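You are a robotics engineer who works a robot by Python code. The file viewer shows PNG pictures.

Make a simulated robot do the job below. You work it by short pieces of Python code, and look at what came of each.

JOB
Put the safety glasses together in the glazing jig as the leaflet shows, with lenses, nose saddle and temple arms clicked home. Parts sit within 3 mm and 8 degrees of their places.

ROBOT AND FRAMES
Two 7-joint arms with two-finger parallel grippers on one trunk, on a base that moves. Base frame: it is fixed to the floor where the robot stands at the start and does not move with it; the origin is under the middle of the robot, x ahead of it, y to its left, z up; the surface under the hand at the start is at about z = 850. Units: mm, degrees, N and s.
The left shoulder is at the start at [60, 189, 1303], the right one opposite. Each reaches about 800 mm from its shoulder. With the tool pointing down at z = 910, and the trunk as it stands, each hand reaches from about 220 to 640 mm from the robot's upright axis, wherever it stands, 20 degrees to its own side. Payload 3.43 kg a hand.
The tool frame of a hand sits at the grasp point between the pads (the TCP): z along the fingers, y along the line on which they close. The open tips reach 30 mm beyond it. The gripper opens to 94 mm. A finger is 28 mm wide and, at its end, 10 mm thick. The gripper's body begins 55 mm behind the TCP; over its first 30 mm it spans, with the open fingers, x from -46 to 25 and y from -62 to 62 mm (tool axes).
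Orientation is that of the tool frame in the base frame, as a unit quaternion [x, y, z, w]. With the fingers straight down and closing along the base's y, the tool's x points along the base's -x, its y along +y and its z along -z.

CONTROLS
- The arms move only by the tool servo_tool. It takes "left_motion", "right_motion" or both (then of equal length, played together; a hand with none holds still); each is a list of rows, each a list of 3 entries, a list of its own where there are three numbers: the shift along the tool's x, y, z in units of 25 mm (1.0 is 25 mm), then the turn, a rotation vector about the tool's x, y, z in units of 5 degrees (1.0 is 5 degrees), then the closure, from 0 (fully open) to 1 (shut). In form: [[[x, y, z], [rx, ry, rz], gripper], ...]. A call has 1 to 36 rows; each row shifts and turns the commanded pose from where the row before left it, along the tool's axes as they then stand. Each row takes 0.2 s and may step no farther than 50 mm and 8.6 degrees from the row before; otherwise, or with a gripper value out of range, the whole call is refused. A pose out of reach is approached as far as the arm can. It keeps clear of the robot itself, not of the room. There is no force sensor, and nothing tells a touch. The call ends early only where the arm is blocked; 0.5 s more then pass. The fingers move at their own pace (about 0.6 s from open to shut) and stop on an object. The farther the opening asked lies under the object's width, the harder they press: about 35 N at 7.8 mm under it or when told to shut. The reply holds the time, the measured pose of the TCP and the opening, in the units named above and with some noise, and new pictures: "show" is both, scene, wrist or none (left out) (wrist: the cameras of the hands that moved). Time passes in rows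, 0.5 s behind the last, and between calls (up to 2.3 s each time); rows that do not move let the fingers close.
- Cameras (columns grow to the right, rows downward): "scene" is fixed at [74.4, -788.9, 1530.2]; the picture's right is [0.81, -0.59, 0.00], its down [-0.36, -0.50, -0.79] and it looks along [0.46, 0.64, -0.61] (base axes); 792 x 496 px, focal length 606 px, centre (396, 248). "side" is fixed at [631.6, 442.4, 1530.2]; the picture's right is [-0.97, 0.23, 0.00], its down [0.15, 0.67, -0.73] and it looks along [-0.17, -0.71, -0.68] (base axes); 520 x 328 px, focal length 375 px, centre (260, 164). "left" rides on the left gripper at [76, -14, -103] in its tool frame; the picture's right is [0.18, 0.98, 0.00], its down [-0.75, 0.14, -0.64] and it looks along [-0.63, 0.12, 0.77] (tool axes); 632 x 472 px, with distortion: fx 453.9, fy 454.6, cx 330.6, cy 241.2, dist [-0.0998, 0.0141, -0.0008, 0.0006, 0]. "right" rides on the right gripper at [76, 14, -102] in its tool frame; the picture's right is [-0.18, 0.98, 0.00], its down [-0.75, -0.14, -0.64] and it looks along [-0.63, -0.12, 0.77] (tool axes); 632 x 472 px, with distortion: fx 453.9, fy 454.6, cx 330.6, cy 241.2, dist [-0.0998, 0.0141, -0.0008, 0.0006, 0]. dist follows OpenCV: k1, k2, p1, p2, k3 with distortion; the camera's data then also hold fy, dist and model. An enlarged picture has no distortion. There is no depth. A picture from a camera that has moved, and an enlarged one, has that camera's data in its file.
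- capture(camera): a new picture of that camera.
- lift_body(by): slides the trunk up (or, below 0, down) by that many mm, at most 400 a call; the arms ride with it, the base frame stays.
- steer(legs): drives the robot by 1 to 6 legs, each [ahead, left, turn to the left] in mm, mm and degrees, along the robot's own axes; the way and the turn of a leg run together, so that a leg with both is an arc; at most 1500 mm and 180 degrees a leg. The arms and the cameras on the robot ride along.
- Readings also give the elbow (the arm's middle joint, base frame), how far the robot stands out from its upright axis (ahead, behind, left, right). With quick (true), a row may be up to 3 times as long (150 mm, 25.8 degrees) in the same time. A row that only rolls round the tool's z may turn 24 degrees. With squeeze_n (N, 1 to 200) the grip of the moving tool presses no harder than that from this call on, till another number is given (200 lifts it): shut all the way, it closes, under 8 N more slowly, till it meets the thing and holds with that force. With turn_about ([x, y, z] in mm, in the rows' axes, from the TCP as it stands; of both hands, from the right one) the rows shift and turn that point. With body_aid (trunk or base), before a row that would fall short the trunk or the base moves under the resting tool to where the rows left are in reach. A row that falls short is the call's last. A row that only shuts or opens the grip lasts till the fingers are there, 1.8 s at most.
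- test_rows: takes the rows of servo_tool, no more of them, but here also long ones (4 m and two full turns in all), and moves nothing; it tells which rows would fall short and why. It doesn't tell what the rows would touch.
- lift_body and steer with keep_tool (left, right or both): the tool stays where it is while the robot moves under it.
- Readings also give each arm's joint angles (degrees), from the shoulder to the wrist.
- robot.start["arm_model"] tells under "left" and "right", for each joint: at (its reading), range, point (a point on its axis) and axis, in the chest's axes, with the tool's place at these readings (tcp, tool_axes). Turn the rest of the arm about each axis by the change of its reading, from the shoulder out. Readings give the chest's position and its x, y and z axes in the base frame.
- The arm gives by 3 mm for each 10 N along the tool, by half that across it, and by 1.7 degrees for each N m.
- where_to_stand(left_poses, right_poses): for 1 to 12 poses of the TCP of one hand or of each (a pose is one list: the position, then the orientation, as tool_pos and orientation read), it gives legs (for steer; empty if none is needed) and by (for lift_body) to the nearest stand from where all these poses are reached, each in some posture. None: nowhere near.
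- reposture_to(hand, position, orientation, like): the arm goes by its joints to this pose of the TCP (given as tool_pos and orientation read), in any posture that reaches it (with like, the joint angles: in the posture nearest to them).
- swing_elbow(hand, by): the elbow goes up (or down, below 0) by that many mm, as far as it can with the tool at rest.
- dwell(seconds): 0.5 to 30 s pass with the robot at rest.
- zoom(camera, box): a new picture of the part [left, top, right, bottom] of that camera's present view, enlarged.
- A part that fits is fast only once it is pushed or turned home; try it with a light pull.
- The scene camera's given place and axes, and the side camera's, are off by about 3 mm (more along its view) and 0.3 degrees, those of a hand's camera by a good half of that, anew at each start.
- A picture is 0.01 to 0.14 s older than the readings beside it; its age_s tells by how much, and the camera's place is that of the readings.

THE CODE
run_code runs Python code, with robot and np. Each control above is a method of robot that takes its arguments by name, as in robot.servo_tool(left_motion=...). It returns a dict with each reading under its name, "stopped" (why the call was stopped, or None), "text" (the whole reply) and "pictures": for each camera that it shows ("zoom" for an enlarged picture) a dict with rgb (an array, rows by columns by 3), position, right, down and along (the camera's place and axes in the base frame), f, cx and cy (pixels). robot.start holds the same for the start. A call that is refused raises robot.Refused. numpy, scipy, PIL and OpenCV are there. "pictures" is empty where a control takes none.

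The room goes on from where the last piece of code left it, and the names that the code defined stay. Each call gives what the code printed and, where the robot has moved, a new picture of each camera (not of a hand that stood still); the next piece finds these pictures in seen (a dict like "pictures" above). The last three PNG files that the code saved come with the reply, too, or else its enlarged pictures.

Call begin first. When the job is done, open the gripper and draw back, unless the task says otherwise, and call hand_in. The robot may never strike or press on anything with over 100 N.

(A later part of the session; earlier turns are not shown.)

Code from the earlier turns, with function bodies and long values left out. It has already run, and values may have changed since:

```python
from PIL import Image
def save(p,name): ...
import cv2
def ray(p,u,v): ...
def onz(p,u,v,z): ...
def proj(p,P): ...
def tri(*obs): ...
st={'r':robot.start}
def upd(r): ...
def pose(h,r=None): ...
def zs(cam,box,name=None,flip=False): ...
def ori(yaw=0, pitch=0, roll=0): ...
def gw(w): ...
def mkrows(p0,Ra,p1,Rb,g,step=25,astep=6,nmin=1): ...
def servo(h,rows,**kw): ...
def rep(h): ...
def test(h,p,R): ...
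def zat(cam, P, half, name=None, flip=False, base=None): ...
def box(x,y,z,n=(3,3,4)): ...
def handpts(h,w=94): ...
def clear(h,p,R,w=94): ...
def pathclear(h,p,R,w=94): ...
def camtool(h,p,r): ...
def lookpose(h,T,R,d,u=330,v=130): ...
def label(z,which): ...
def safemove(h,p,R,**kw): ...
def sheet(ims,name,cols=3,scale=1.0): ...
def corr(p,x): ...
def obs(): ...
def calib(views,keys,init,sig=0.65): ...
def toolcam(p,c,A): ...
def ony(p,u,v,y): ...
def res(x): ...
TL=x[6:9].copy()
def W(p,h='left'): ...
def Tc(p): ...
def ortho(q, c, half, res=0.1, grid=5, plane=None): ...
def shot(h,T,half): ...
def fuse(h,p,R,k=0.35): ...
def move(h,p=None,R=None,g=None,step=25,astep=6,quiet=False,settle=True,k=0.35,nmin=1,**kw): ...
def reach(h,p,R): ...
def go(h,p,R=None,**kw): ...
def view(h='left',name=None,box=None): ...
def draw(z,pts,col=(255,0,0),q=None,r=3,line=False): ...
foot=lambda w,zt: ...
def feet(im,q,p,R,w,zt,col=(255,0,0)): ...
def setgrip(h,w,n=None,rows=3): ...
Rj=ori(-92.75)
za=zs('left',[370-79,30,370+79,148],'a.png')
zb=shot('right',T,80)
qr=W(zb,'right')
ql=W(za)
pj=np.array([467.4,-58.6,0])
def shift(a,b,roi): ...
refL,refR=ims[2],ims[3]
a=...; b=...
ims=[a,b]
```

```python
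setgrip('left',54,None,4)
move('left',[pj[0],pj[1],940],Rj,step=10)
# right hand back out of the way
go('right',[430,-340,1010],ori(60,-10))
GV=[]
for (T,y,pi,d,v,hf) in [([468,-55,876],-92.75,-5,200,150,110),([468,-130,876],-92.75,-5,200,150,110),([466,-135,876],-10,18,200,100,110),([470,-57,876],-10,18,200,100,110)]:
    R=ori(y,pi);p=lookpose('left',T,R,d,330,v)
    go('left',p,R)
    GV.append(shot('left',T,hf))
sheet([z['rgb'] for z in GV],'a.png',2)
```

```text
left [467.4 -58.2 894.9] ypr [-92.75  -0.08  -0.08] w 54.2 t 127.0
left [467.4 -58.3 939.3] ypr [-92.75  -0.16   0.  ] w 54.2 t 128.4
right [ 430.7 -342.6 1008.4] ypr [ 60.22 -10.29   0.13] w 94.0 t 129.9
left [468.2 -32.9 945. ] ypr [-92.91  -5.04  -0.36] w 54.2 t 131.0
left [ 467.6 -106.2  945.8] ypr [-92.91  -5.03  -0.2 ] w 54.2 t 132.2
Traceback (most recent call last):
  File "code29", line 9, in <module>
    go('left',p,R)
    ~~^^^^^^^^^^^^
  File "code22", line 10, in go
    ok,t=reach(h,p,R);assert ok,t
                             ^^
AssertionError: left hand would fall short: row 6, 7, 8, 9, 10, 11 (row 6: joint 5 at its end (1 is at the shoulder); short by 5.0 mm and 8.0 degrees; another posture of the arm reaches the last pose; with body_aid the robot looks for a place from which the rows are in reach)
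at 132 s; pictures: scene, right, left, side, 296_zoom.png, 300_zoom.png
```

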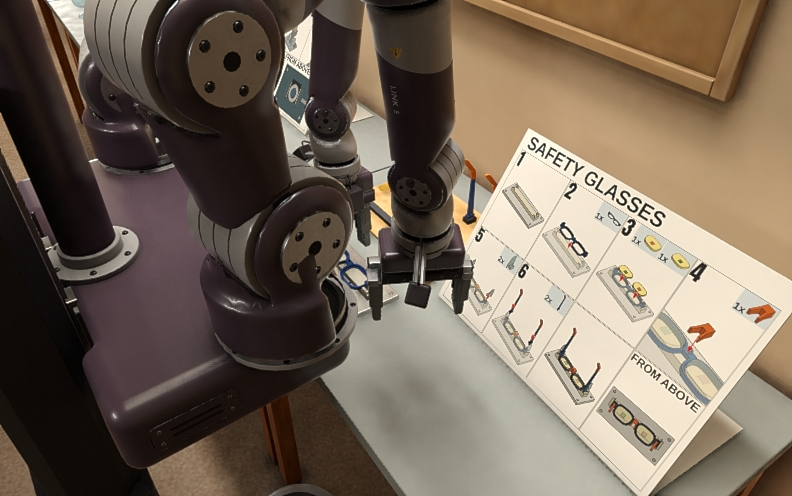

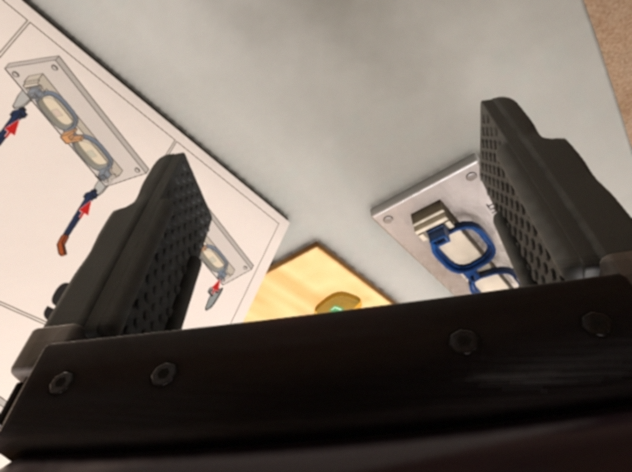

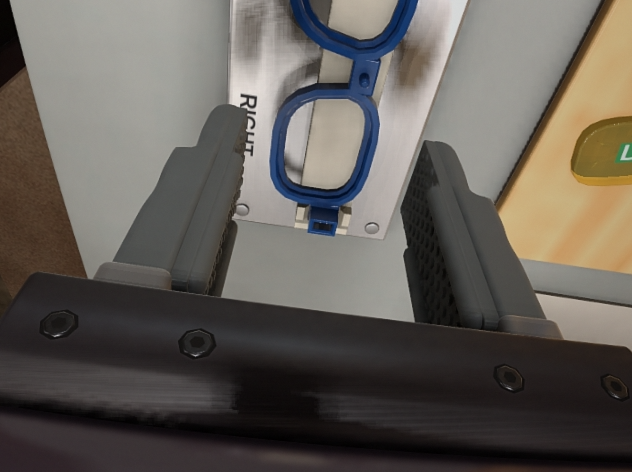

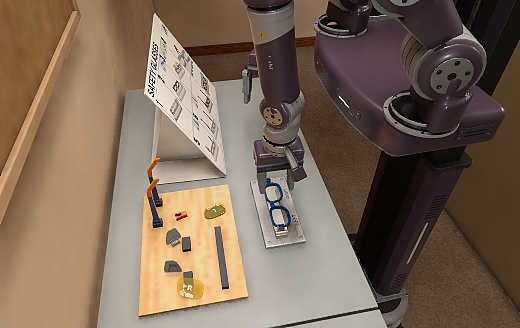

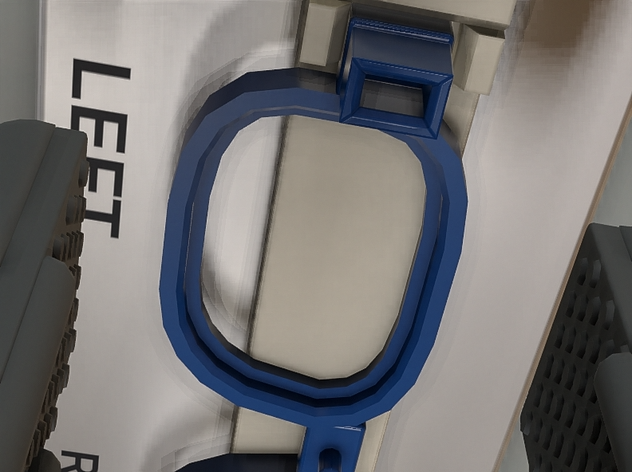

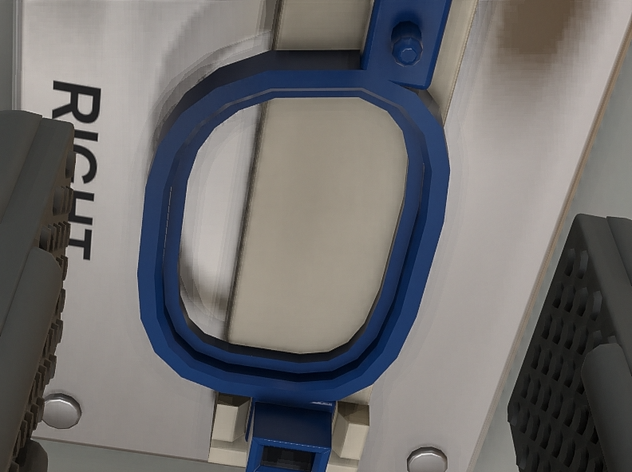

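```python
print(st['r']['text'])
```

```text
time: 132.2
left_tool_pos: [467.6, -106.2, 945.8]
left_orientation: [0.724, 0.688, -0.033, 0.029]
left_width: 54.2
left_joint angles: [-15.0, 37.4, 21.4, 129.2, -28.5, -10.3, -49.8]
left_elbow: [471.0, -91.9, 1425.5]
right_tool_pos: [429.0, -341.8, 1009.9]
right_orientation: [-0.5, 0.862, 0.045, 0.078]
right_width: 94.0
right_joint angles: [-8.7, -14.4, 65.2, 119.8, 69.3, 8.5, -120.1]
right_elbow: [332.8, -386.6, 1474.6]
left joints allow a turn about the tool's z of: [250.0, -230.0]
trunk travel left (down, up): [-818.0, 172.0]
robot x, y, heading: [166.8, -209.0, -0.3]
stands out: [380.0, 249.0, 269.0, 263.0]
chest position: [169.4, -213.2, 1245.9]
chest axes: [[1.0, 0.0024, -0.001], [-0.0024, 1.0, -0.0001], [0.001, 0.0001, 1.0]]
at 132 s; pictures: none, as the robot has not moved
```

```python
go('left',[500,-100,985],ori(-92.75,0),g=0.0)
r=upd(robot.steer(legs=[[-70,0,0]]));r=upd(robot.lift_body(by=-30));upd(robot.dwell(seconds=1.5));print(st['r']['text'])
est={h:list(pose(h)) for h in ('left','right')}
go('left',[490,-100,975],ori(-50,0))
for (T,y,pi,d,v,hf) in [([466,-135,876],-10,18,200,100,110),([470,-57,876],-10,18,200,100,110)]:
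    R=ori(y,pi);p=lookpose('left',T,R,d,330,v)
    go('left',p,R)
    GV.append(shot('left',T,hf))
print(st['r']['left_joint angles'])
G=[W(z) for z in GV]
sheet([ortho(G[3],[468,-57,876],(28,45),0.125),ortho(G[2],[465,-135,876],(28,45),0.125),ortho(G[0],[468,-57,876],(28,45),0.125),ortho(G[1],[465,-135,876],(28,45),0.125)],'a.png',2)
```

```text
Traceback (most recent call last):
  File "code31", line 2, in <module>
    go('left',[500,-100,985],ori(-92.75,0),g=0.0)
    ~~^^^^^^^^^^^^^^^^^^^^^^^^^^^^^^^^^^^^^^^^^^^
  File "code22", line 10, in go
    ok,t=reach(h,p,R);assert ok,t
                             ^^
AssertionError: left hand would fall short: row 2 (row 2: the arm can't take that pose from this posture; short by 8.0 mm and 1.0 degrees; another posture of the arm reaches the last pose; with body_aid the robot looks for a place from which the rows are in reach)
at 132 s; pictures: scene, side
```

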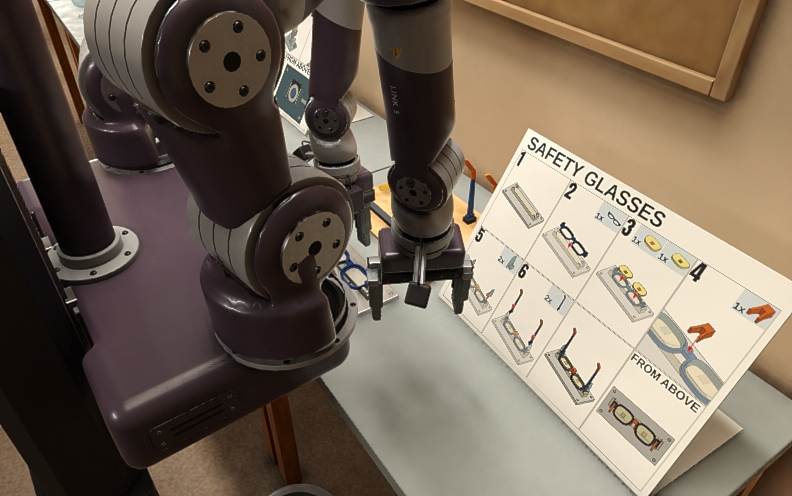

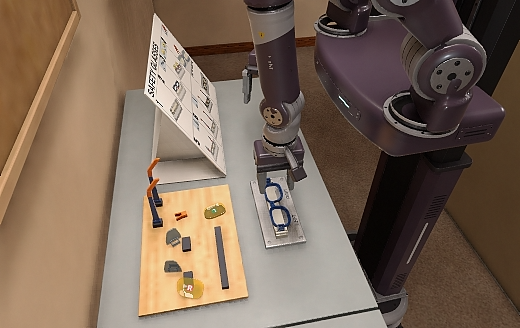

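```python
go('left',[468,-106,960],ori(-92.75,0),g=0.0);print(st['r']['left_joint angles'])
print(reach('left',[520,-110,990],ori(-92.75,0)))
go('left',[520,-110,990],ori(-92.75,0));print(st['r']['left_joint angles'])
r=upd(robot.steer(legs=[[-70,0,0]]));r=upd(robot.lift_body(by=-30));upd(robot.dwell(seconds=1.5));print(st['r']['text'])
est={h:list(pose(h)) for h in ('left','right')}
go('left',[490,-100,975],ori(-50,0))
for (T,y,pi,d,v,hf) in [([466,-135,876],-10,18,200,100,110),([470,-57,876],-10,18,200,100,110)]:
    R=ori(y,pi);p=lookpose('left',T,R,d,330,v)
    go('left',p,R)
    GV.append(shot('left',T,hf))
print(st['r']['left_joint angles'])
G=[W(z) for z in GV]
sheet([ortho(G[3],[468,-57,876],(28,45),0.125),ortho(G[2],[465,-135,876],(28,45),0.125),ortho(G[0],[468,-57,876],(28,45),0.125),ortho(G[1],[465,-135,876],(28,45),0.125)],'a.png',2)
```

```text
left [ 468.  -105.6  960.9] ypr [-92.84  -0.16   0.17] w 93.9 t 133.0
[-18.6, 24.1, 37.1, 119.4, -9.2, -0.7, -65.2]
(True, 'every row is in reach')
left [ 519.1 -108.1  989.4] ypr [-92.84   0.16  -0.  ] w 93.9 t 134.8
[-16.2, 29.0, 22.5, 118.7, -0.8, 9.7, -76.0]
time: 138.9
left_tool_pos: [449.2, -107.2, 960.5]
left_orientation: [0.724, 0.69, 0.001, -0.001]
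left_width: 93.9
left_joint angles: [-16.2, 29.0, 23.2, 118.2, -0.9, 9.6, -75.9]
left_elbow: [372.6, -84.7, 1428.0]
right_tool_pos: [359.6, -342.0, 978.8]
right_orientation: [-0.501, 0.861, 0.046, 0.077]
right_width: 94.0
right_joint angles: [-8.8, -14.4, 65.8, 119.3, 70.8, 8.4, -121.5]
right_elbow: [262.7, -385.9, 1440.7]
trunk travel left (down, up): [-788.0, 202.0]
robot x, y, heading: [102.5, -210.8, 0.2]
stands out: [415.0, 240.0, 270.0, 264.0]
chest position: [98.6, -214.1, 1218.0]
chest axes: [[1.0, 0.0041, -0.001], [-0.0041, 1.0, 0.0002], [0.001, -0.0002, 1.0]]
left [ 488.2 -100.   973.5] ypr [-49.9   0.    0. ] w 93.9 t 141.3
left [ 492.9 -139.1  953. ] ypr [-9.96 18.03  0.16] w 93.9 t 143.2
left [496.2 -59.5 954.6] ypr [-10.24  18.01  -0.11] w 93.9 t 144.6
[-6.7, 43.4, 15.7, 97.4, -1.6, 41.4, -2.4]
at 145 s; pictures: scene, right, left, side, a.png
```

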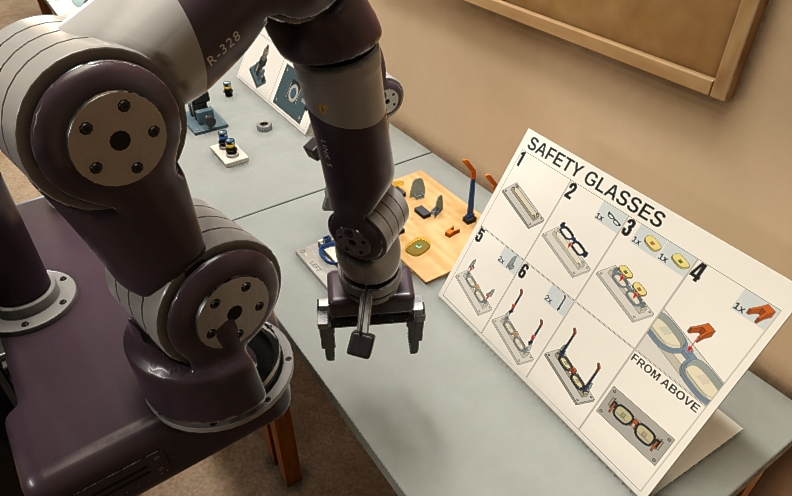

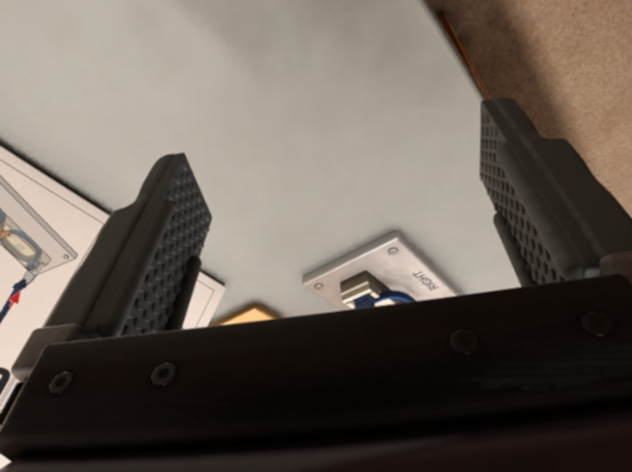

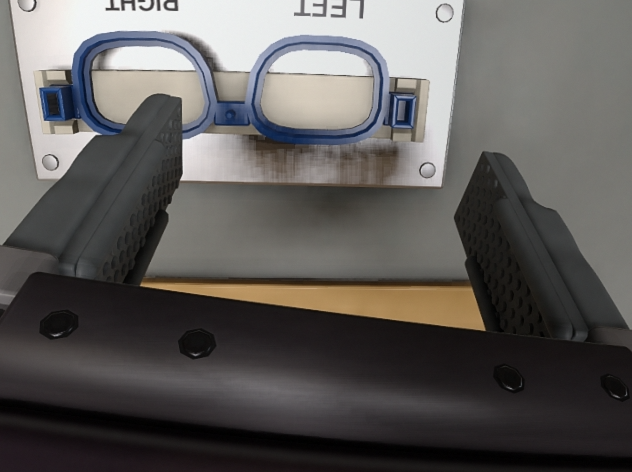

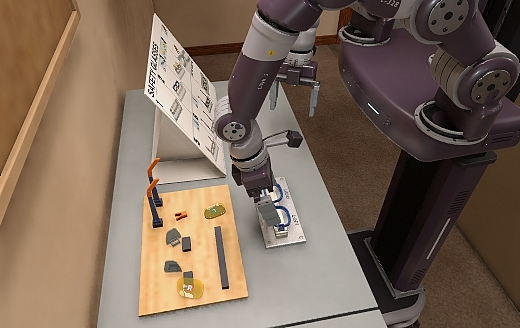

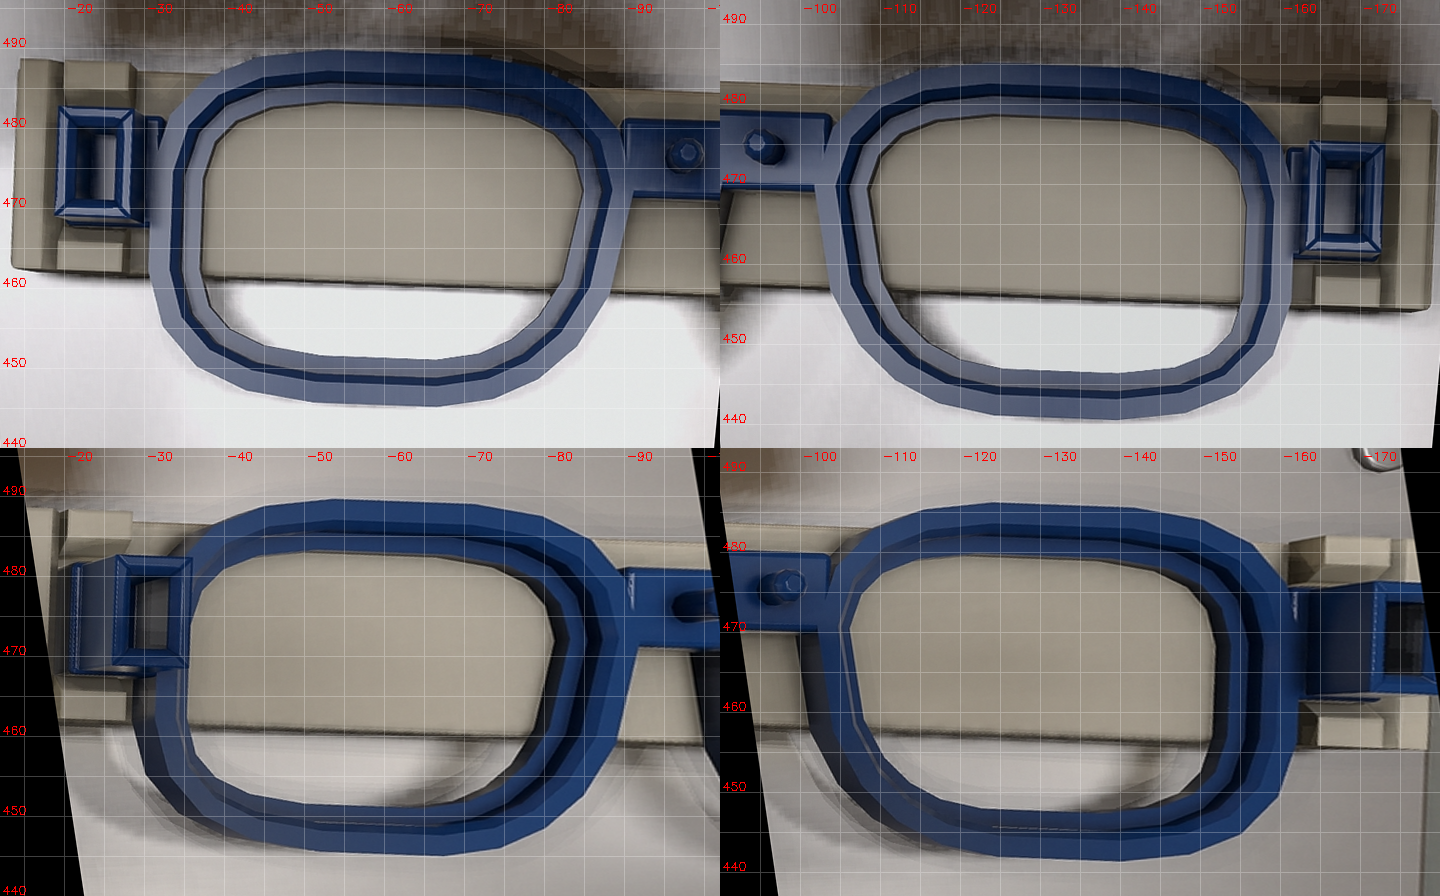

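```python
LV=[]
go('left',[540,-110,975],ori(0,5))
for (T,y,pi,d,v,hf) in [(TL,-15,-30,200,170,75),(TL,10,15,200,100,100)]:
    R=ori(y,pi);p=lookpose('left',T,R,d,330,v);print(clear('left',p,R))
    go('left',p,R)
    LV.append(shot('left',T,hf))
sheet([LV[0]['rgb'],ortho(W(LV[1]),[607.7,-117.4,862.4],30,0.08)],'a.png',2)
```

```text
left [ 539.7 -111.3  973.7] ypr [-0.22  4.93  0.22] w 93.9 t 145.7
{'temple': 122.9, 'leaf': 61.7, 'zmin': 876.4}
left [ 552.5 -106.8  907.5] ypr [-14.66 -29.7   -0.27] w 93.9 t 147.4
{'temple': 2.8, 'leaf': 56.4, 'zmin': 908.4}
Traceback (most recent call last):
  File "code33", line 6, in <module>
    go('left',p,R)
    ~~^^^^^^^^^^^^
  File "code22", line 10, in go
    ok,t=reach(h,p,R);assert ok,t
                             ^^
AssertionError: left hand would fall short: row 3, 4, 5, 6, 7 (row 3: the arm can't take that pose from this posture; short by 9.0 mm and 5.0 degrees; no clear posture reaches the last pose from here; it does with the base 100.0 mm ahead and 0.0 to the left; it does with the tool turned by [-14.0, -3.0, 4.0] degrees about the base axes; with body_aid the robot looks for a place from which the rows are in reach)
at 147 s; pictures: scene, left, side, 329_zoom.png
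```

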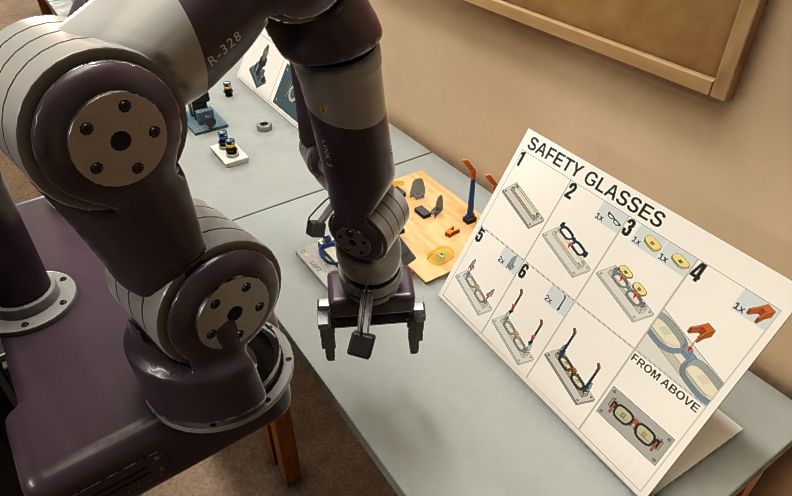

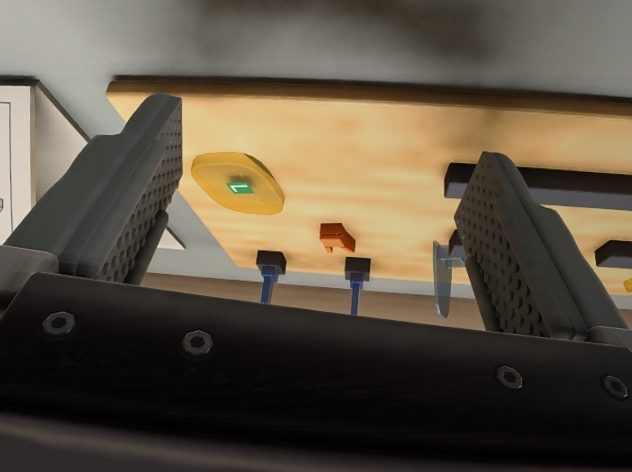

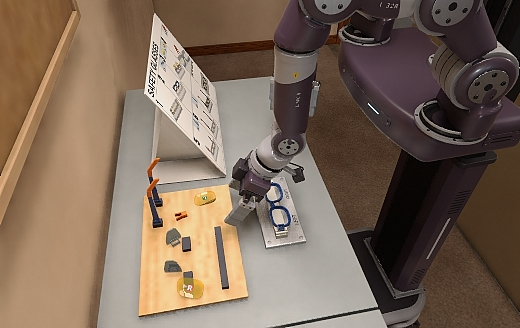

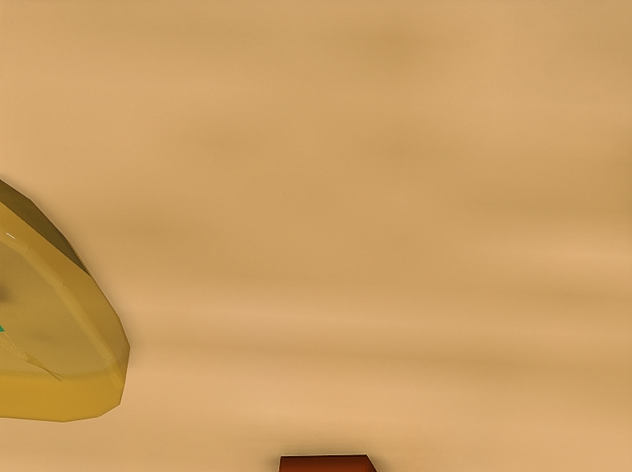

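```python
ims=[]
for i in range(4):
    ims.append(zs('left',[160,110,370,267])['rgb'])
    upd(robot.dwell(seconds=0.5))
sheet(ims,'a.png',2)
zs('side',[125,150,315,320],'b.png')
```

```text
at 149 s; pictures: scene, side, a.png, b.png
```

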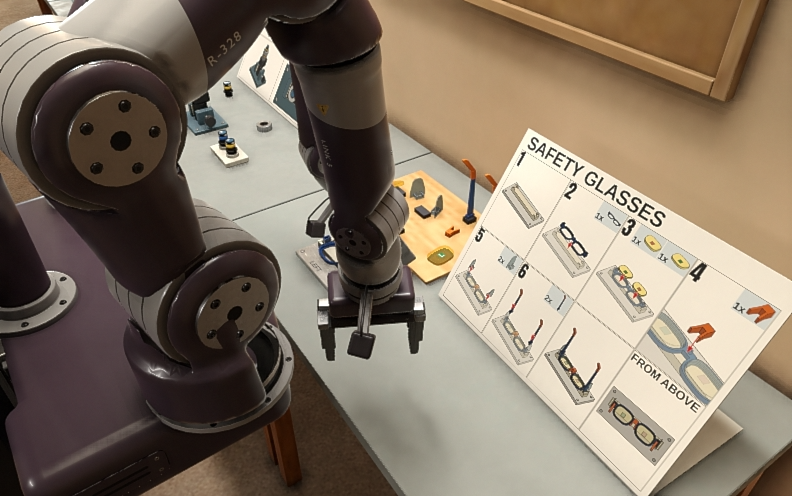

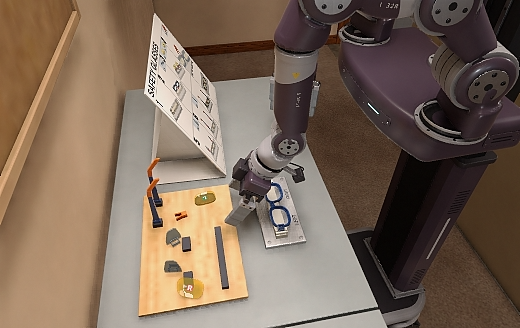

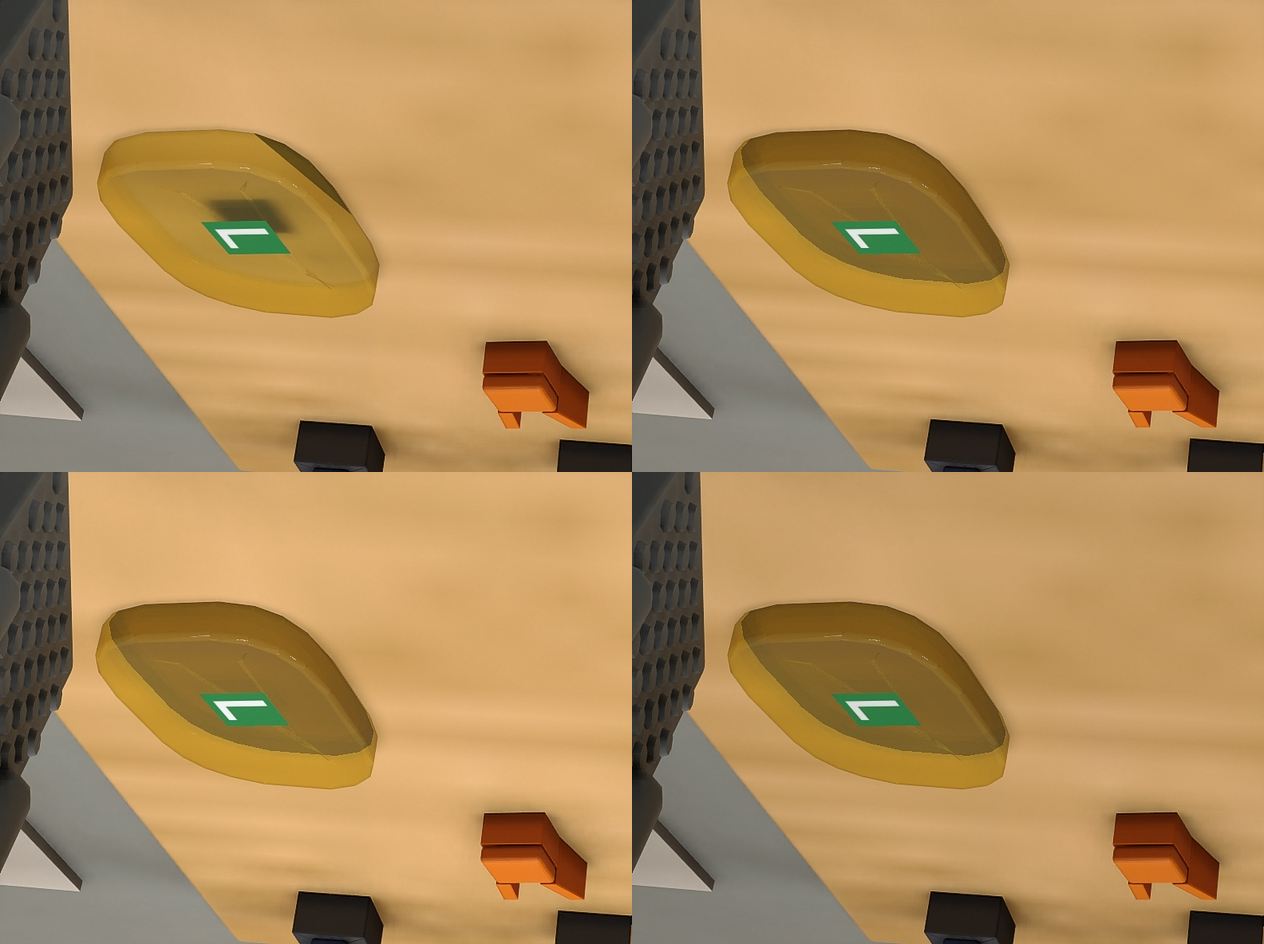

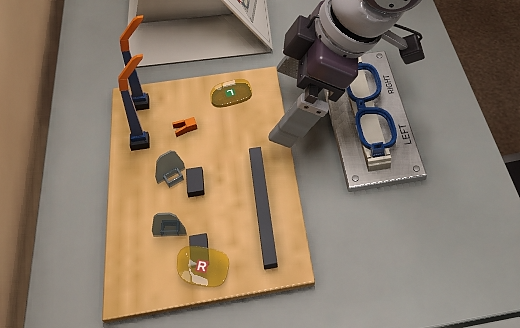

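```python
f0=W(robot.capture(camera='left')['pictures']['left'])
z=zs('left',[160,110,370,267]);l=label(z,'L');TL=onz(W(z),l[0],l[1],862.4);print(TL);LV=[z]
print('leaf corner',onz(f0,33,84,856),'stand corner',onz(f0,186,248,850),'tray corner',onz(f0,107,92,856))
go('left',[570,-135,965],ori(-10,-5))
go('left',[600,-150,955],ori(-10,0))
z=shot('left',TL,100);LV.append(z);l2=label(z,'L')
X,e=tri((W(LV[0]),*l[:2]),(W(z),*l2[:2]));print(X,e)
Image.fromarray(ortho(W(z),[X[0],X[1],862.4],32,0.08)).save('a.png')
```

```text
[ 627.087 -163.181  862.4  ]
leaf corner [ 557.928 -228.474  856.   ] stand corner [ 758.784 -247.893  850.   ] tray corner [ 563.558 -199.242  856.   ]
left [ 571.2 -135.8  965.3] ypr [-10.12  -5.04   0.22] w 93.9 t 150.8
left [ 598.7 -149.7  956.3] ypr [-10.21  -0.24  -0.09] w 93.9 t 151.8
[ 622.937 -162.1    864.334] [0.46, 0.46]
at 152 s; pictures: scene, left, side, a.png
```

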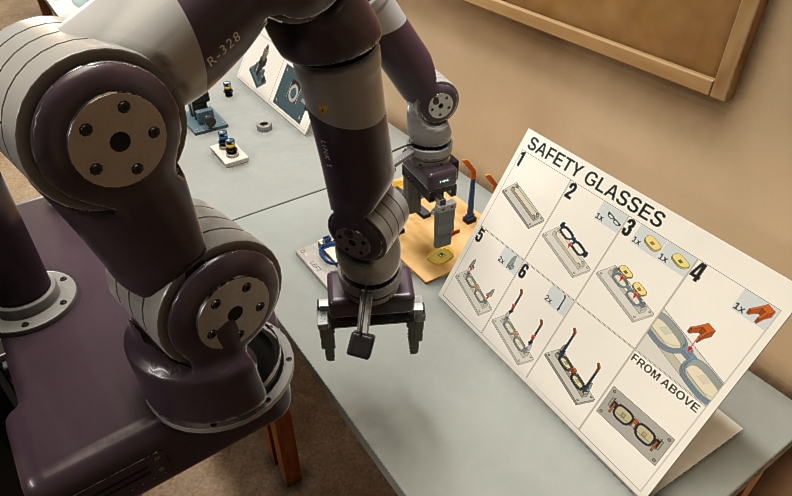

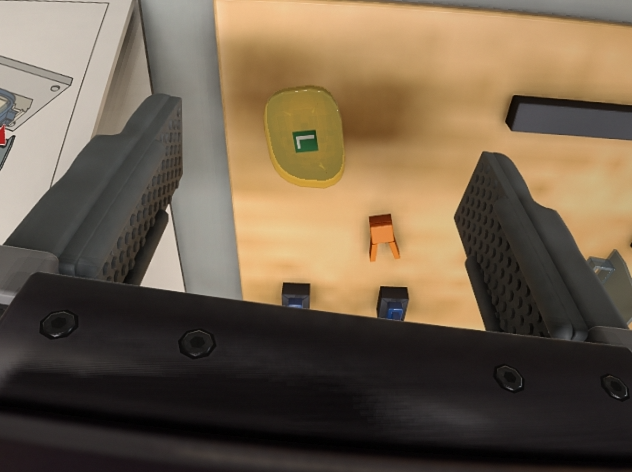

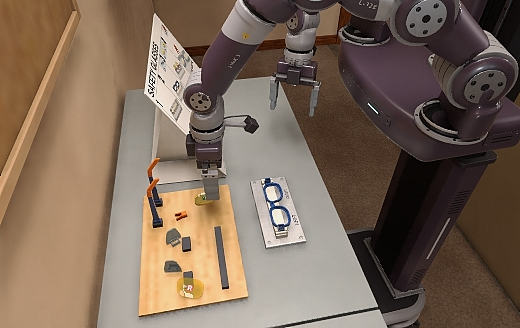

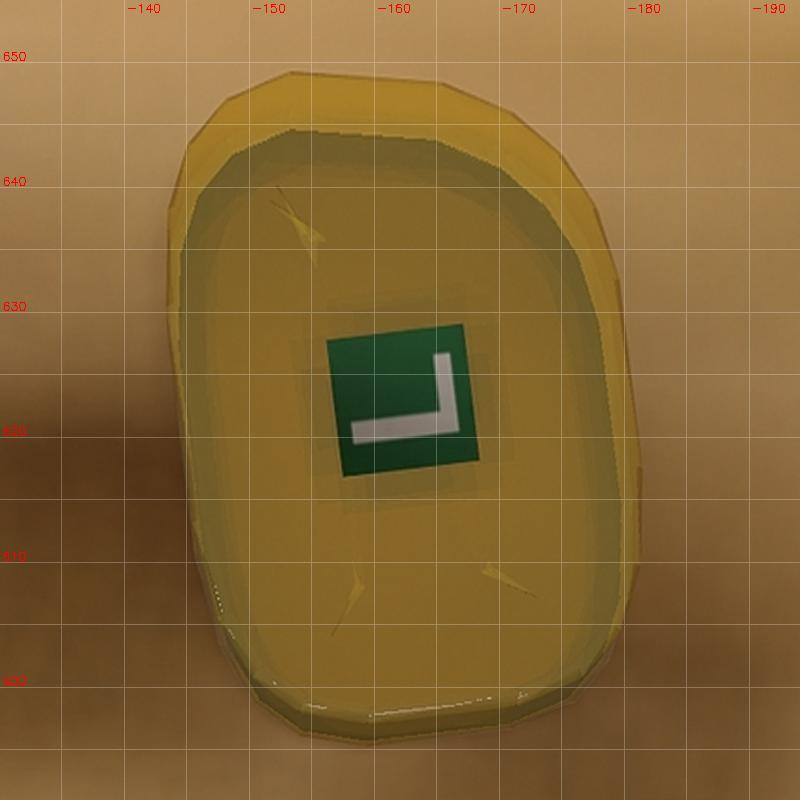

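```python
Rl=ori(6.7)
print(clear('left',np.array([622.7,-162.3,890]),Rl,46))
go('left',[615,-158,925],Rl,g=gw(46),chk=False)
go('left',[622.7,-162.3,905],Rl,chk=False,step=10)
def corners(z,which):
    a=z['rgb'].astype(float);r,g,b=a[...,0],a[...,1],a[...,2]
    m=((g>r*1.2)&(g>30)) if which=='L' else ((r>g*1.9)&(r>60)&(b>g*0.6))
    m=cv2.morphologyEx(m.astype(np.uint8),cv2.MORPH_OPEN,np.ones((2,2),np.uint8))
    n,lab,stt,cen=cv2.connectedComponentsWithStats(m);k=1+np.argmax(stt[1:,4])
    cs,_=cv2.findContours((lab==k).astype(np.uint8),cv2.RETR_EXTERNAL,cv2.CHAIN_APPROX_NONE);c=max(cs,key=len)
    hull=cv2.convexHull(c)
    for e in np.arange(2,30,1.):
        ap=cv2.approxPolyDP(hull,e,True)
        if len(ap)<=4: break
    ap=ap[:,0].astype(float);c=c[:,0].astype(float);L=[];ctr=ap.mean(0)
    for i in range(4):
        a0,a1=ap[i],ap[(i+1)%4];d=a1-a0;ln=np.linalg.norm(d);d/=ln;nn=np.array([-d[1],d[0]])
        t=(c-a0)@d;s=(c-a0)@nn;P=c[(t>0.1*ln)&(t<0.9*ln)&(abs(s)<3.5)]
        mu=P.mean(0);nv=np.linalg.svd(P-mu)[2][1]
        if nv@(mu-ctr)<0: nv=-nv
        L.append((nv,nv@mu+0.5))
    return np.array([np.linalg.solve([L[i-1][0],L[i][0]],[L[i-1][1],L[i][1]]) for i in range(4)])
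def sq(q,cs,zz):
    P=np.array([onz(q,*c,zz) for c in cs]);e=np.roll(P,-1,0)-P
    ang=np.degrees(np.arctan2(e[:,1],e[:,0]));ang=(ang+45)%90-45
    return P.mean(0),np.linalg.norm(e,axis=1),ang
z=zs('left',[330-53,125-40,330+53,125+40]);cs=corners(z,'L');print(sq(Tc(z),cs,est['left'][0][2]-863.5))
z=view(name='a.png')
```

```text
{'temple': 35.6, 'leaf': 6.9, 'zmin': 860.0}
left [ 614.3 -156.9  925.3] ypr [ 6.88  0.47 -0.2 ] w 63.7 t 153.1
left [ 622.4 -162.4  905.9] ypr [ 6.77 -0.24  0.22] w 46.0 t 154.5
(array([-1.544,  2.046, 41.815]), array([11.042, 10.825, 10.949, 11.061]), array([-0.27 , -0.206, -1.502, -0.706]))
at 154 s; pictures: scene, left, side, a.png
```

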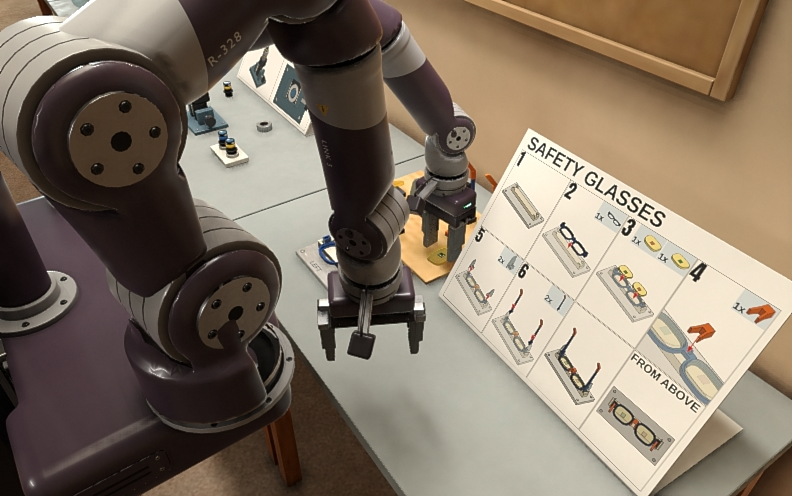

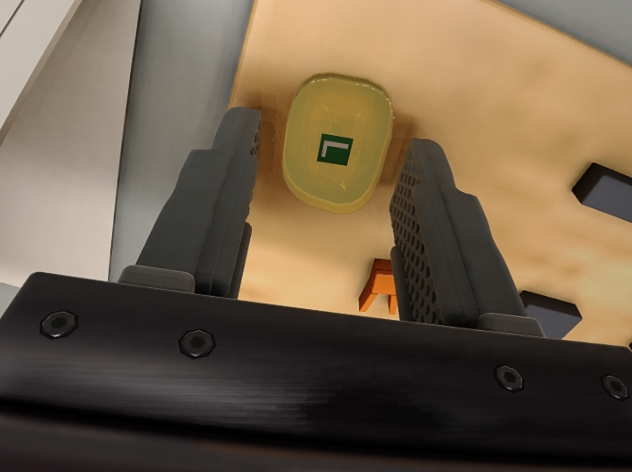

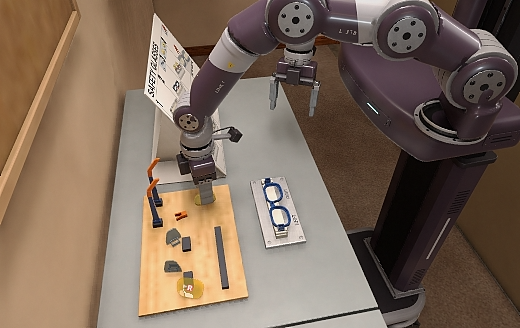

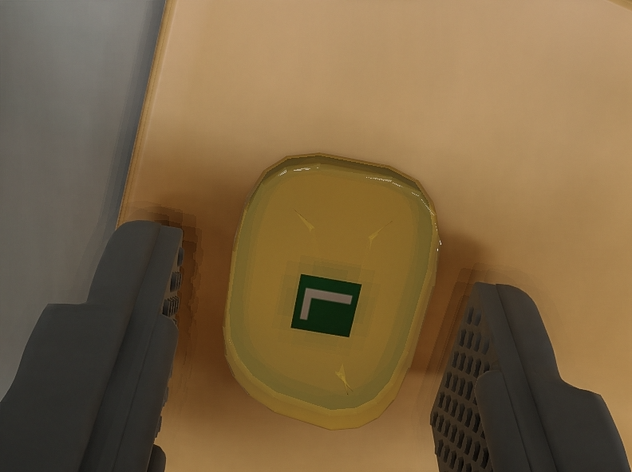

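```python
def labtool(which,zt,uv=None):
    if uv is None:
        z=zs('left',[330-105,125-79,330+105,125+79]);l=label(z,which);uv=(225+l[0]/632*210,46+l[1]/472*158)
    z=zs('left',[uv[0]-53,uv[1]-40,uv[0]+53,uv[1]+40]);cs=corners(z,which);c,s,a=sq(Tc(z),cs,zt)
    print('label in tool',c,'sides',s,s.mean(),'ang',a,a.mean());return c,s.mean(),a.mean(),z
c,s,a,z=labtool('L',est['left'][0][2]-863.5)
p,R=est['left'];pn=p+R.apply([c[0],c[1],0]);pn[2]=894
move('left',pn,Rl,step=6)
c,s,a,z=labtool('L',est['left'][0][2]-863.5)
view(name='a.png');
```

```text
Traceback (most recent call last):
  File "code37", line 7, in <module>
    c,s,a,z=labtool('L',est['left'][0][2]-863.5)
            ~~~~~~~^^^^^^^^^^^^^^^^^^^^^^^^^^^^^
  File "code37", line 4, in labtool
    z=zs('left',[330-105,125-79,330+105,125+79]);l=label(z,which);uv=(225+l[0]/632*210,46+l[1]/472*158)
                                                                          ~^^^
TypeError: 'NoneType' object is not subscriptable
at 154 s; pictures: 358_zoom.png
```

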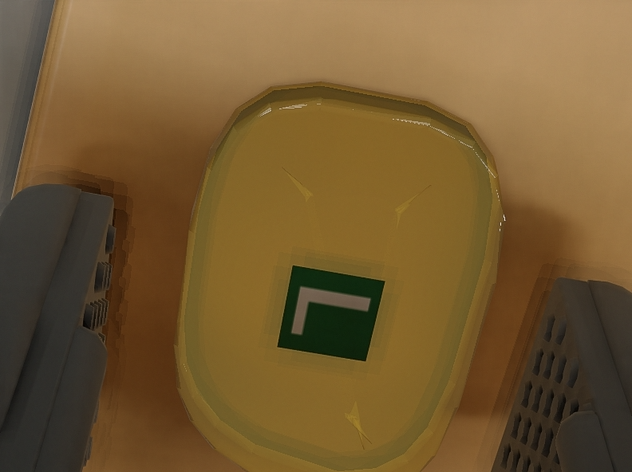

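```python
def labtool(which,zt,uv=None):
    if uv is None:
        z=zs('left',[330-105,125-79,330+105,125+79]);l=corners(z,which).mean(0);uv=(225+l[0]/632*210,46+l[1]/472*158)
    z=zs('left',[uv[0]-53,uv[1]-40,uv[0]+53,uv[1]+40]);cs=corners(z,which);c,s,a=sq(Tc(z),cs,zt)
    print('label in tool',c,'sides',s,round(s.mean(),3),'ang',a,round(a.mean(),2));return c,s.mean(),a.mean(),z
c,s,a,z=labtool('L',est['left'][0][2]-863.5)
p,R=est['left'];pn=p+R.apply([c[0]*0.6,c[1],0]);pn[2]=894
move('left',pn,Rl,step=6)
c,s,a,z=labtool('L',est['left'][0][2]-863.5);print(est['left'][0])
view(name='a.png');
```

```text
label in tool [-1.552  2.047 41.815] sides [11.041 10.968 10.884 10.958] 10.963 ang [-0.254 -0.006 -0.2   -0.828] -0.32
left [ 624.5 -160.6  894.6] ypr [ 6.65 -0.24  0.22] w 46.0 t 155.2
label in tool [-0.102 -0.627 30.71 ] sides [10.998 10.942 10.897 10.951] 10.947 ang [-0.29  -0.067 -0.338 -0.595] -0.32
[ 623.707 -160.336  894.21 ]
at 155 s; pictures: scene, left, side, a.png
```

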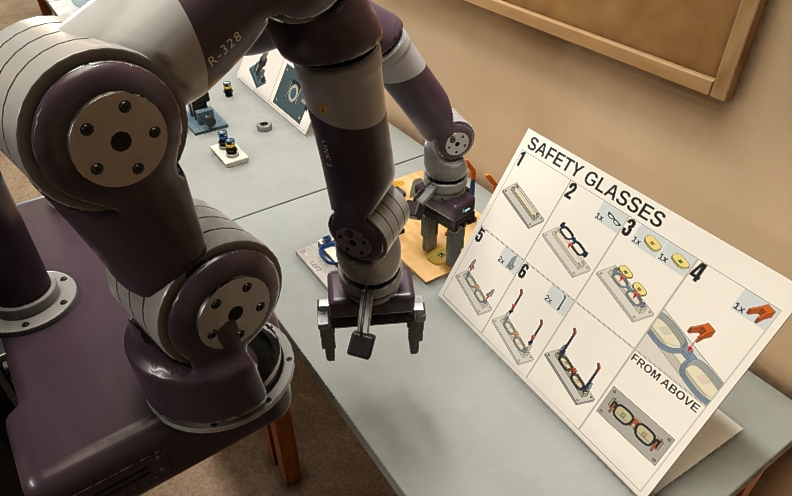

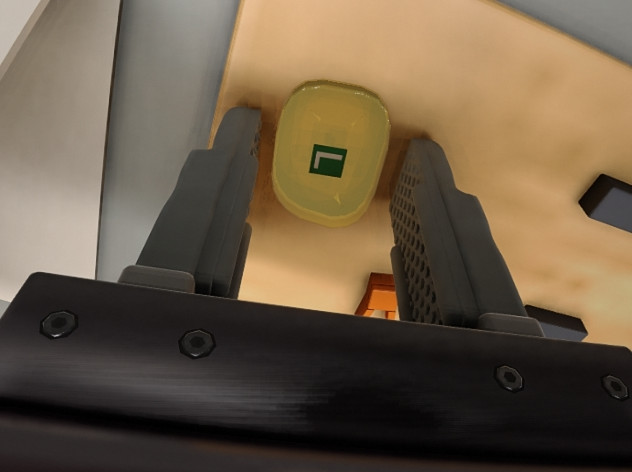

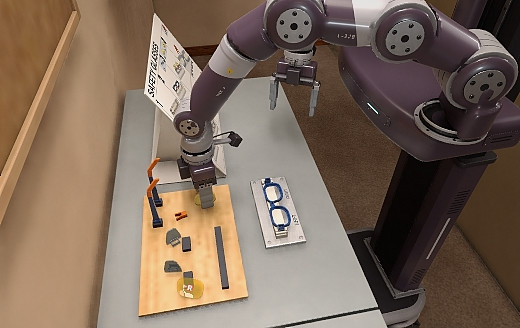

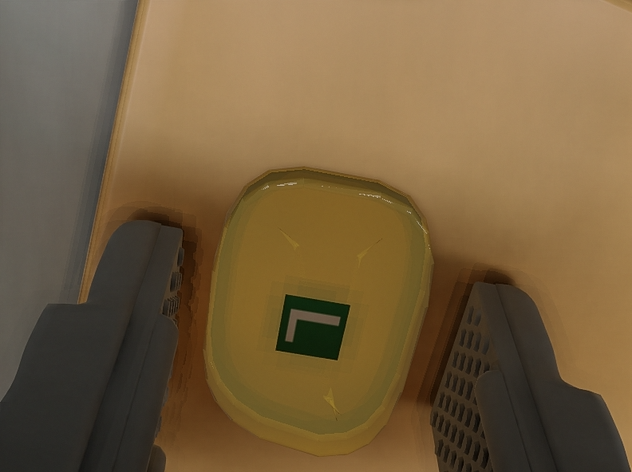

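```python
cz=Tc(z)['position'][2];print(cz)
def labz(which,size=11.0,uv=None,zt=28.):
    if uv is None:
        z=zs('left',[330-105,140-79,330+105,140+79]);l=corners(z,which).mean(0);uv=(225+l[0]/632*210,61+l[1]/472*158)
    out=[]
    for i in range(2):
        z=zs('left',[uv[0]-53,uv[1]-40,uv[0]+53,uv[1]+40]);cs=corners(z,which);c,s,a=sq(Tc(z),cs,zt)
        z2=cz+(zt-cz)*size/s.mean();c,s,a=sq(Tc(z),cs,z2);out.append(np.r_[c,a.mean()])
    return np.mean(out,0)
pn=est['left'][0].copy();pn[1]-=0.4
for zt in (891,889.5,888,886.5,885):
    move('left',[pn[0],pn[1],zt],Rl,k=0.0);print('   ',labz('L'))
move('left',[pn[0],pn[1],890],Rl,k=0.0);print('   ',labz('L'))
```

```text
-100.42763766096533
left [ 623.9 -161.9  890. ] ypr [ 6.77  0.24 -0.22] w 46.0 t 155.8
    [-1.499  0.295 27.303 -0.319]
left [ 623.8 -162.1  889.7] ypr [ 6.77  0.12 -0.11] w 46.0 t 156.3
    [-0.917  0.194 26.501 -0.309]
left [ 623.7 -162.1  889.6] ypr [ 6.77 -0.01  0.11] w 46.0 t 156.8
    [-0.774  0.15  26.114 -0.318]
left [ 623.7 -162.1  889.6] ypr [6.77 0.11 0.12] w 46.0 t 157.3
    [-0.723  0.136 26.016 -0.315]
  deviation left [-0.  -1.4  4.6] [-0.11 -0.01 -0.07]
left [ 623.7 -162.1  889.6] ypr [ 6.77 -0.01  0.11] w 46.0 t 157.8
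    [-1.129  0.225 26.73  -0.316]
left [ 623.7 -162.   889.6] ypr [ 6.77 -0.01  0.11] w 45.7 t 158.3
Traceback (most recent call last):
  File "code39", line 14, in <module>
    move('left',[pn[0],pn[1],890],Rl,k=0.0);print('   ',labz('L'))
                                                        ~~~~^^^^^
  File "code39", line 5, in labz
    z=zs('left',[330-105,140-79,330+105,140+79]);l=corners(z,which).mean(0);uv=(225+l[0]/632*210,61+l[1]/472*158)
                                                   ~~~~~~~^^^^^^^^^
  File "code36", line 18, in corners
    a0,a1=ap[i],ap[(i+1)%4];d=a1-a0;ln=np.linalg.norm(d);d/=ln;nn=np.array([-d[1],d[0]])
                ~~^^^^^^^^^
IndexError: index 3 is out of bounds for axis 0 with size 3
at 158 s; pictures: scene, left, side, 384_zoom.png, 385_zoom.png, 387_zoom.png
```

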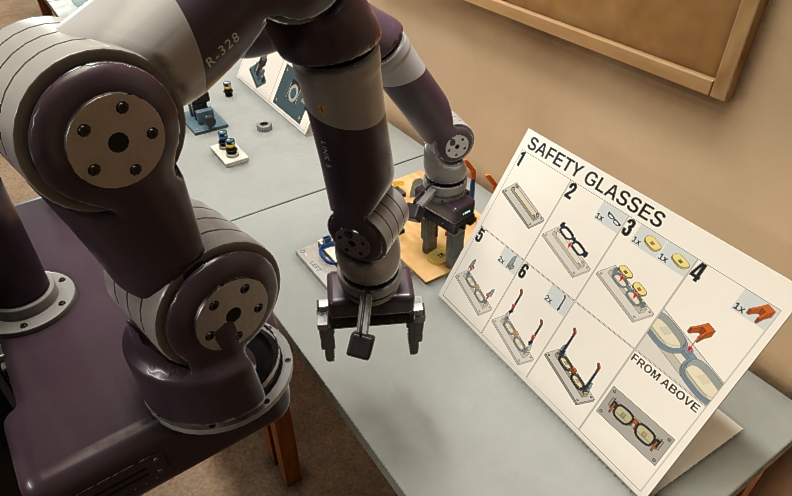

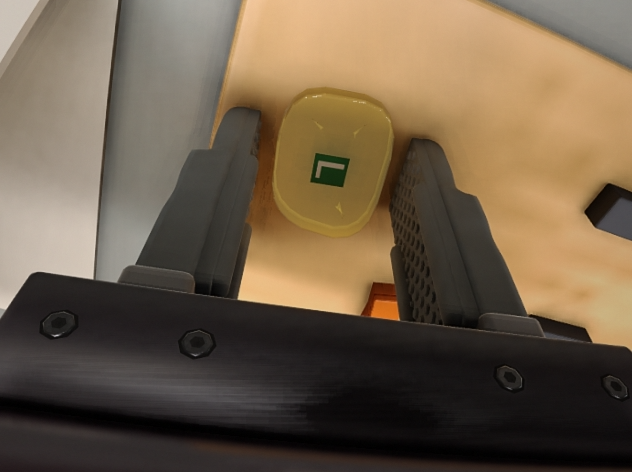

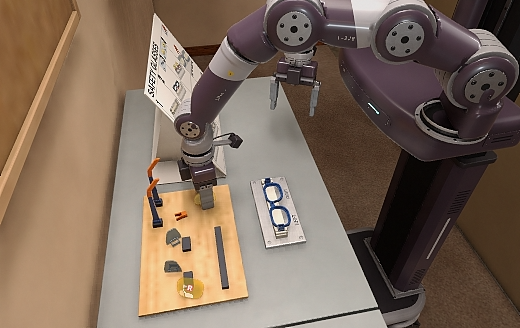

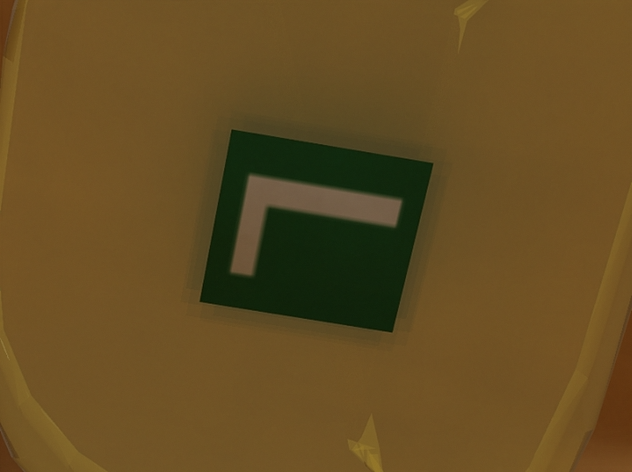

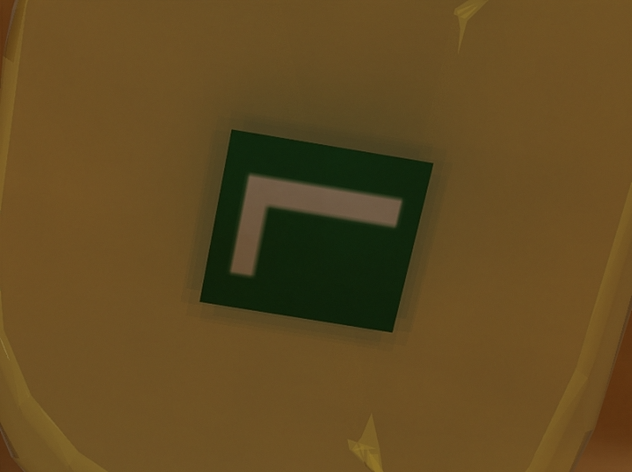

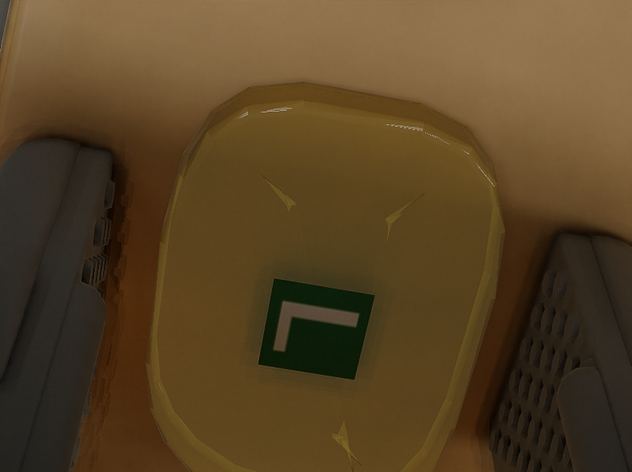

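```python
import inspect
def mask(z,which):
    a=cv2.GaussianBlur(z['rgb'].astype(np.float32),(0,0),0.7);r,g,b=a[...,0],a[...,1],a[...,2]
    return ((g>r*1.1)&(g>12)&(g>b*1.15)) if which=='L' else ((r>g*1.9)&(r>30)&(b>g*0.6))
def corners(z,which):
    m=cv2.morphologyEx(mask(z,which).astype(np.uint8),cv2.MORPH_OPEN,np.ones((3,3),np.uint8))
    n,lab,stt,cen=cv2.connectedComponentsWithStats(m);k=1+np.argmax(stt[1:,4])
    cs,_=cv2.findContours((lab==k).astype(np.uint8),cv2.RETR_EXTERNAL,cv2.CHAIN_APPROX_NONE);c=max(cs,key=len)
    hull=cv2.convexHull(c)
    for e in np.arange(2,30,1.):
        ap=cv2.approxPolyDP(hull,e,True)
        if len(ap)<=4: break
    ap=ap[:,0].astype(float);ctr=ap.mean(0);L=[]
    from scipy.ndimage import map_coordinates
    Rr=z['rgb'][...,0 if which=='L' else 1].astype(float)**2.2
    for i in range(4):
        a0,a1=ap[i],ap[(i+1)%4];d=a1-a0;ln=np.linalg.norm(d);d/=ln;nn=np.array([-d[1],d[0]])
        if nn@(a0-ctr)<0: nn=-nn
        P=[];ss=np.arange(-5,5.01,0.25)
        for t in np.linspace(0.12,0.88,30):
            c=a0+d*ln*t;pts=c+ss[:,None]*nn;v=map_coordinates(Rr,[pts[:,1],pts[:,0]],order=1)**(1/2.2)
            gd=np.maximum(np.diff(v),0)**2;P.append(c+nn*((ss[:-1]+0.125)@gd/max(gd.sum(),1e-9)))
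        P=np.array(P);mu=P.mean(0);nv=np.linalg.svd(P-mu)[2][1]
        L.append((nv,nv@mu))
    return np.array([np.linalg.solve([L[i-1][0],L[i][0]],[L[i-1][1],L[i][1]]) for i in range(4)])
print(labz('L'))
for i in range(3):
    move('left',est['left'][0]+[0,0,1.5],Rl,k=0.0);print('   ',labz('L'))
```

```text
[-0.444  0.012 25.622 -0.244]
left [ 623.7 -161.9  889.6] ypr [6.77 0.11 0.12] w 45.6 t 158.8
    [-0.435 -0.134 25.613 -0.226]
  deviation left [-0.  -1.1 -3.4] [-0.01  0.11 -0.07]
left [ 623.7 -161.8  889.6] ypr [6.77 0.11 0.01] w 45.6 t 159.3
    [-0.399 -0.273 25.582 -0.24 ]
left [ 623.9 -160.   888.6] ypr [ 6.77  0.24 -0.22] w 45.7 t 159.9
    [-0.326 -1.001 25.613 -0.185]
at 160 s; pictures: scene, side, 401_zoom.png, 402_zoom.png, 403_zoom.png
```

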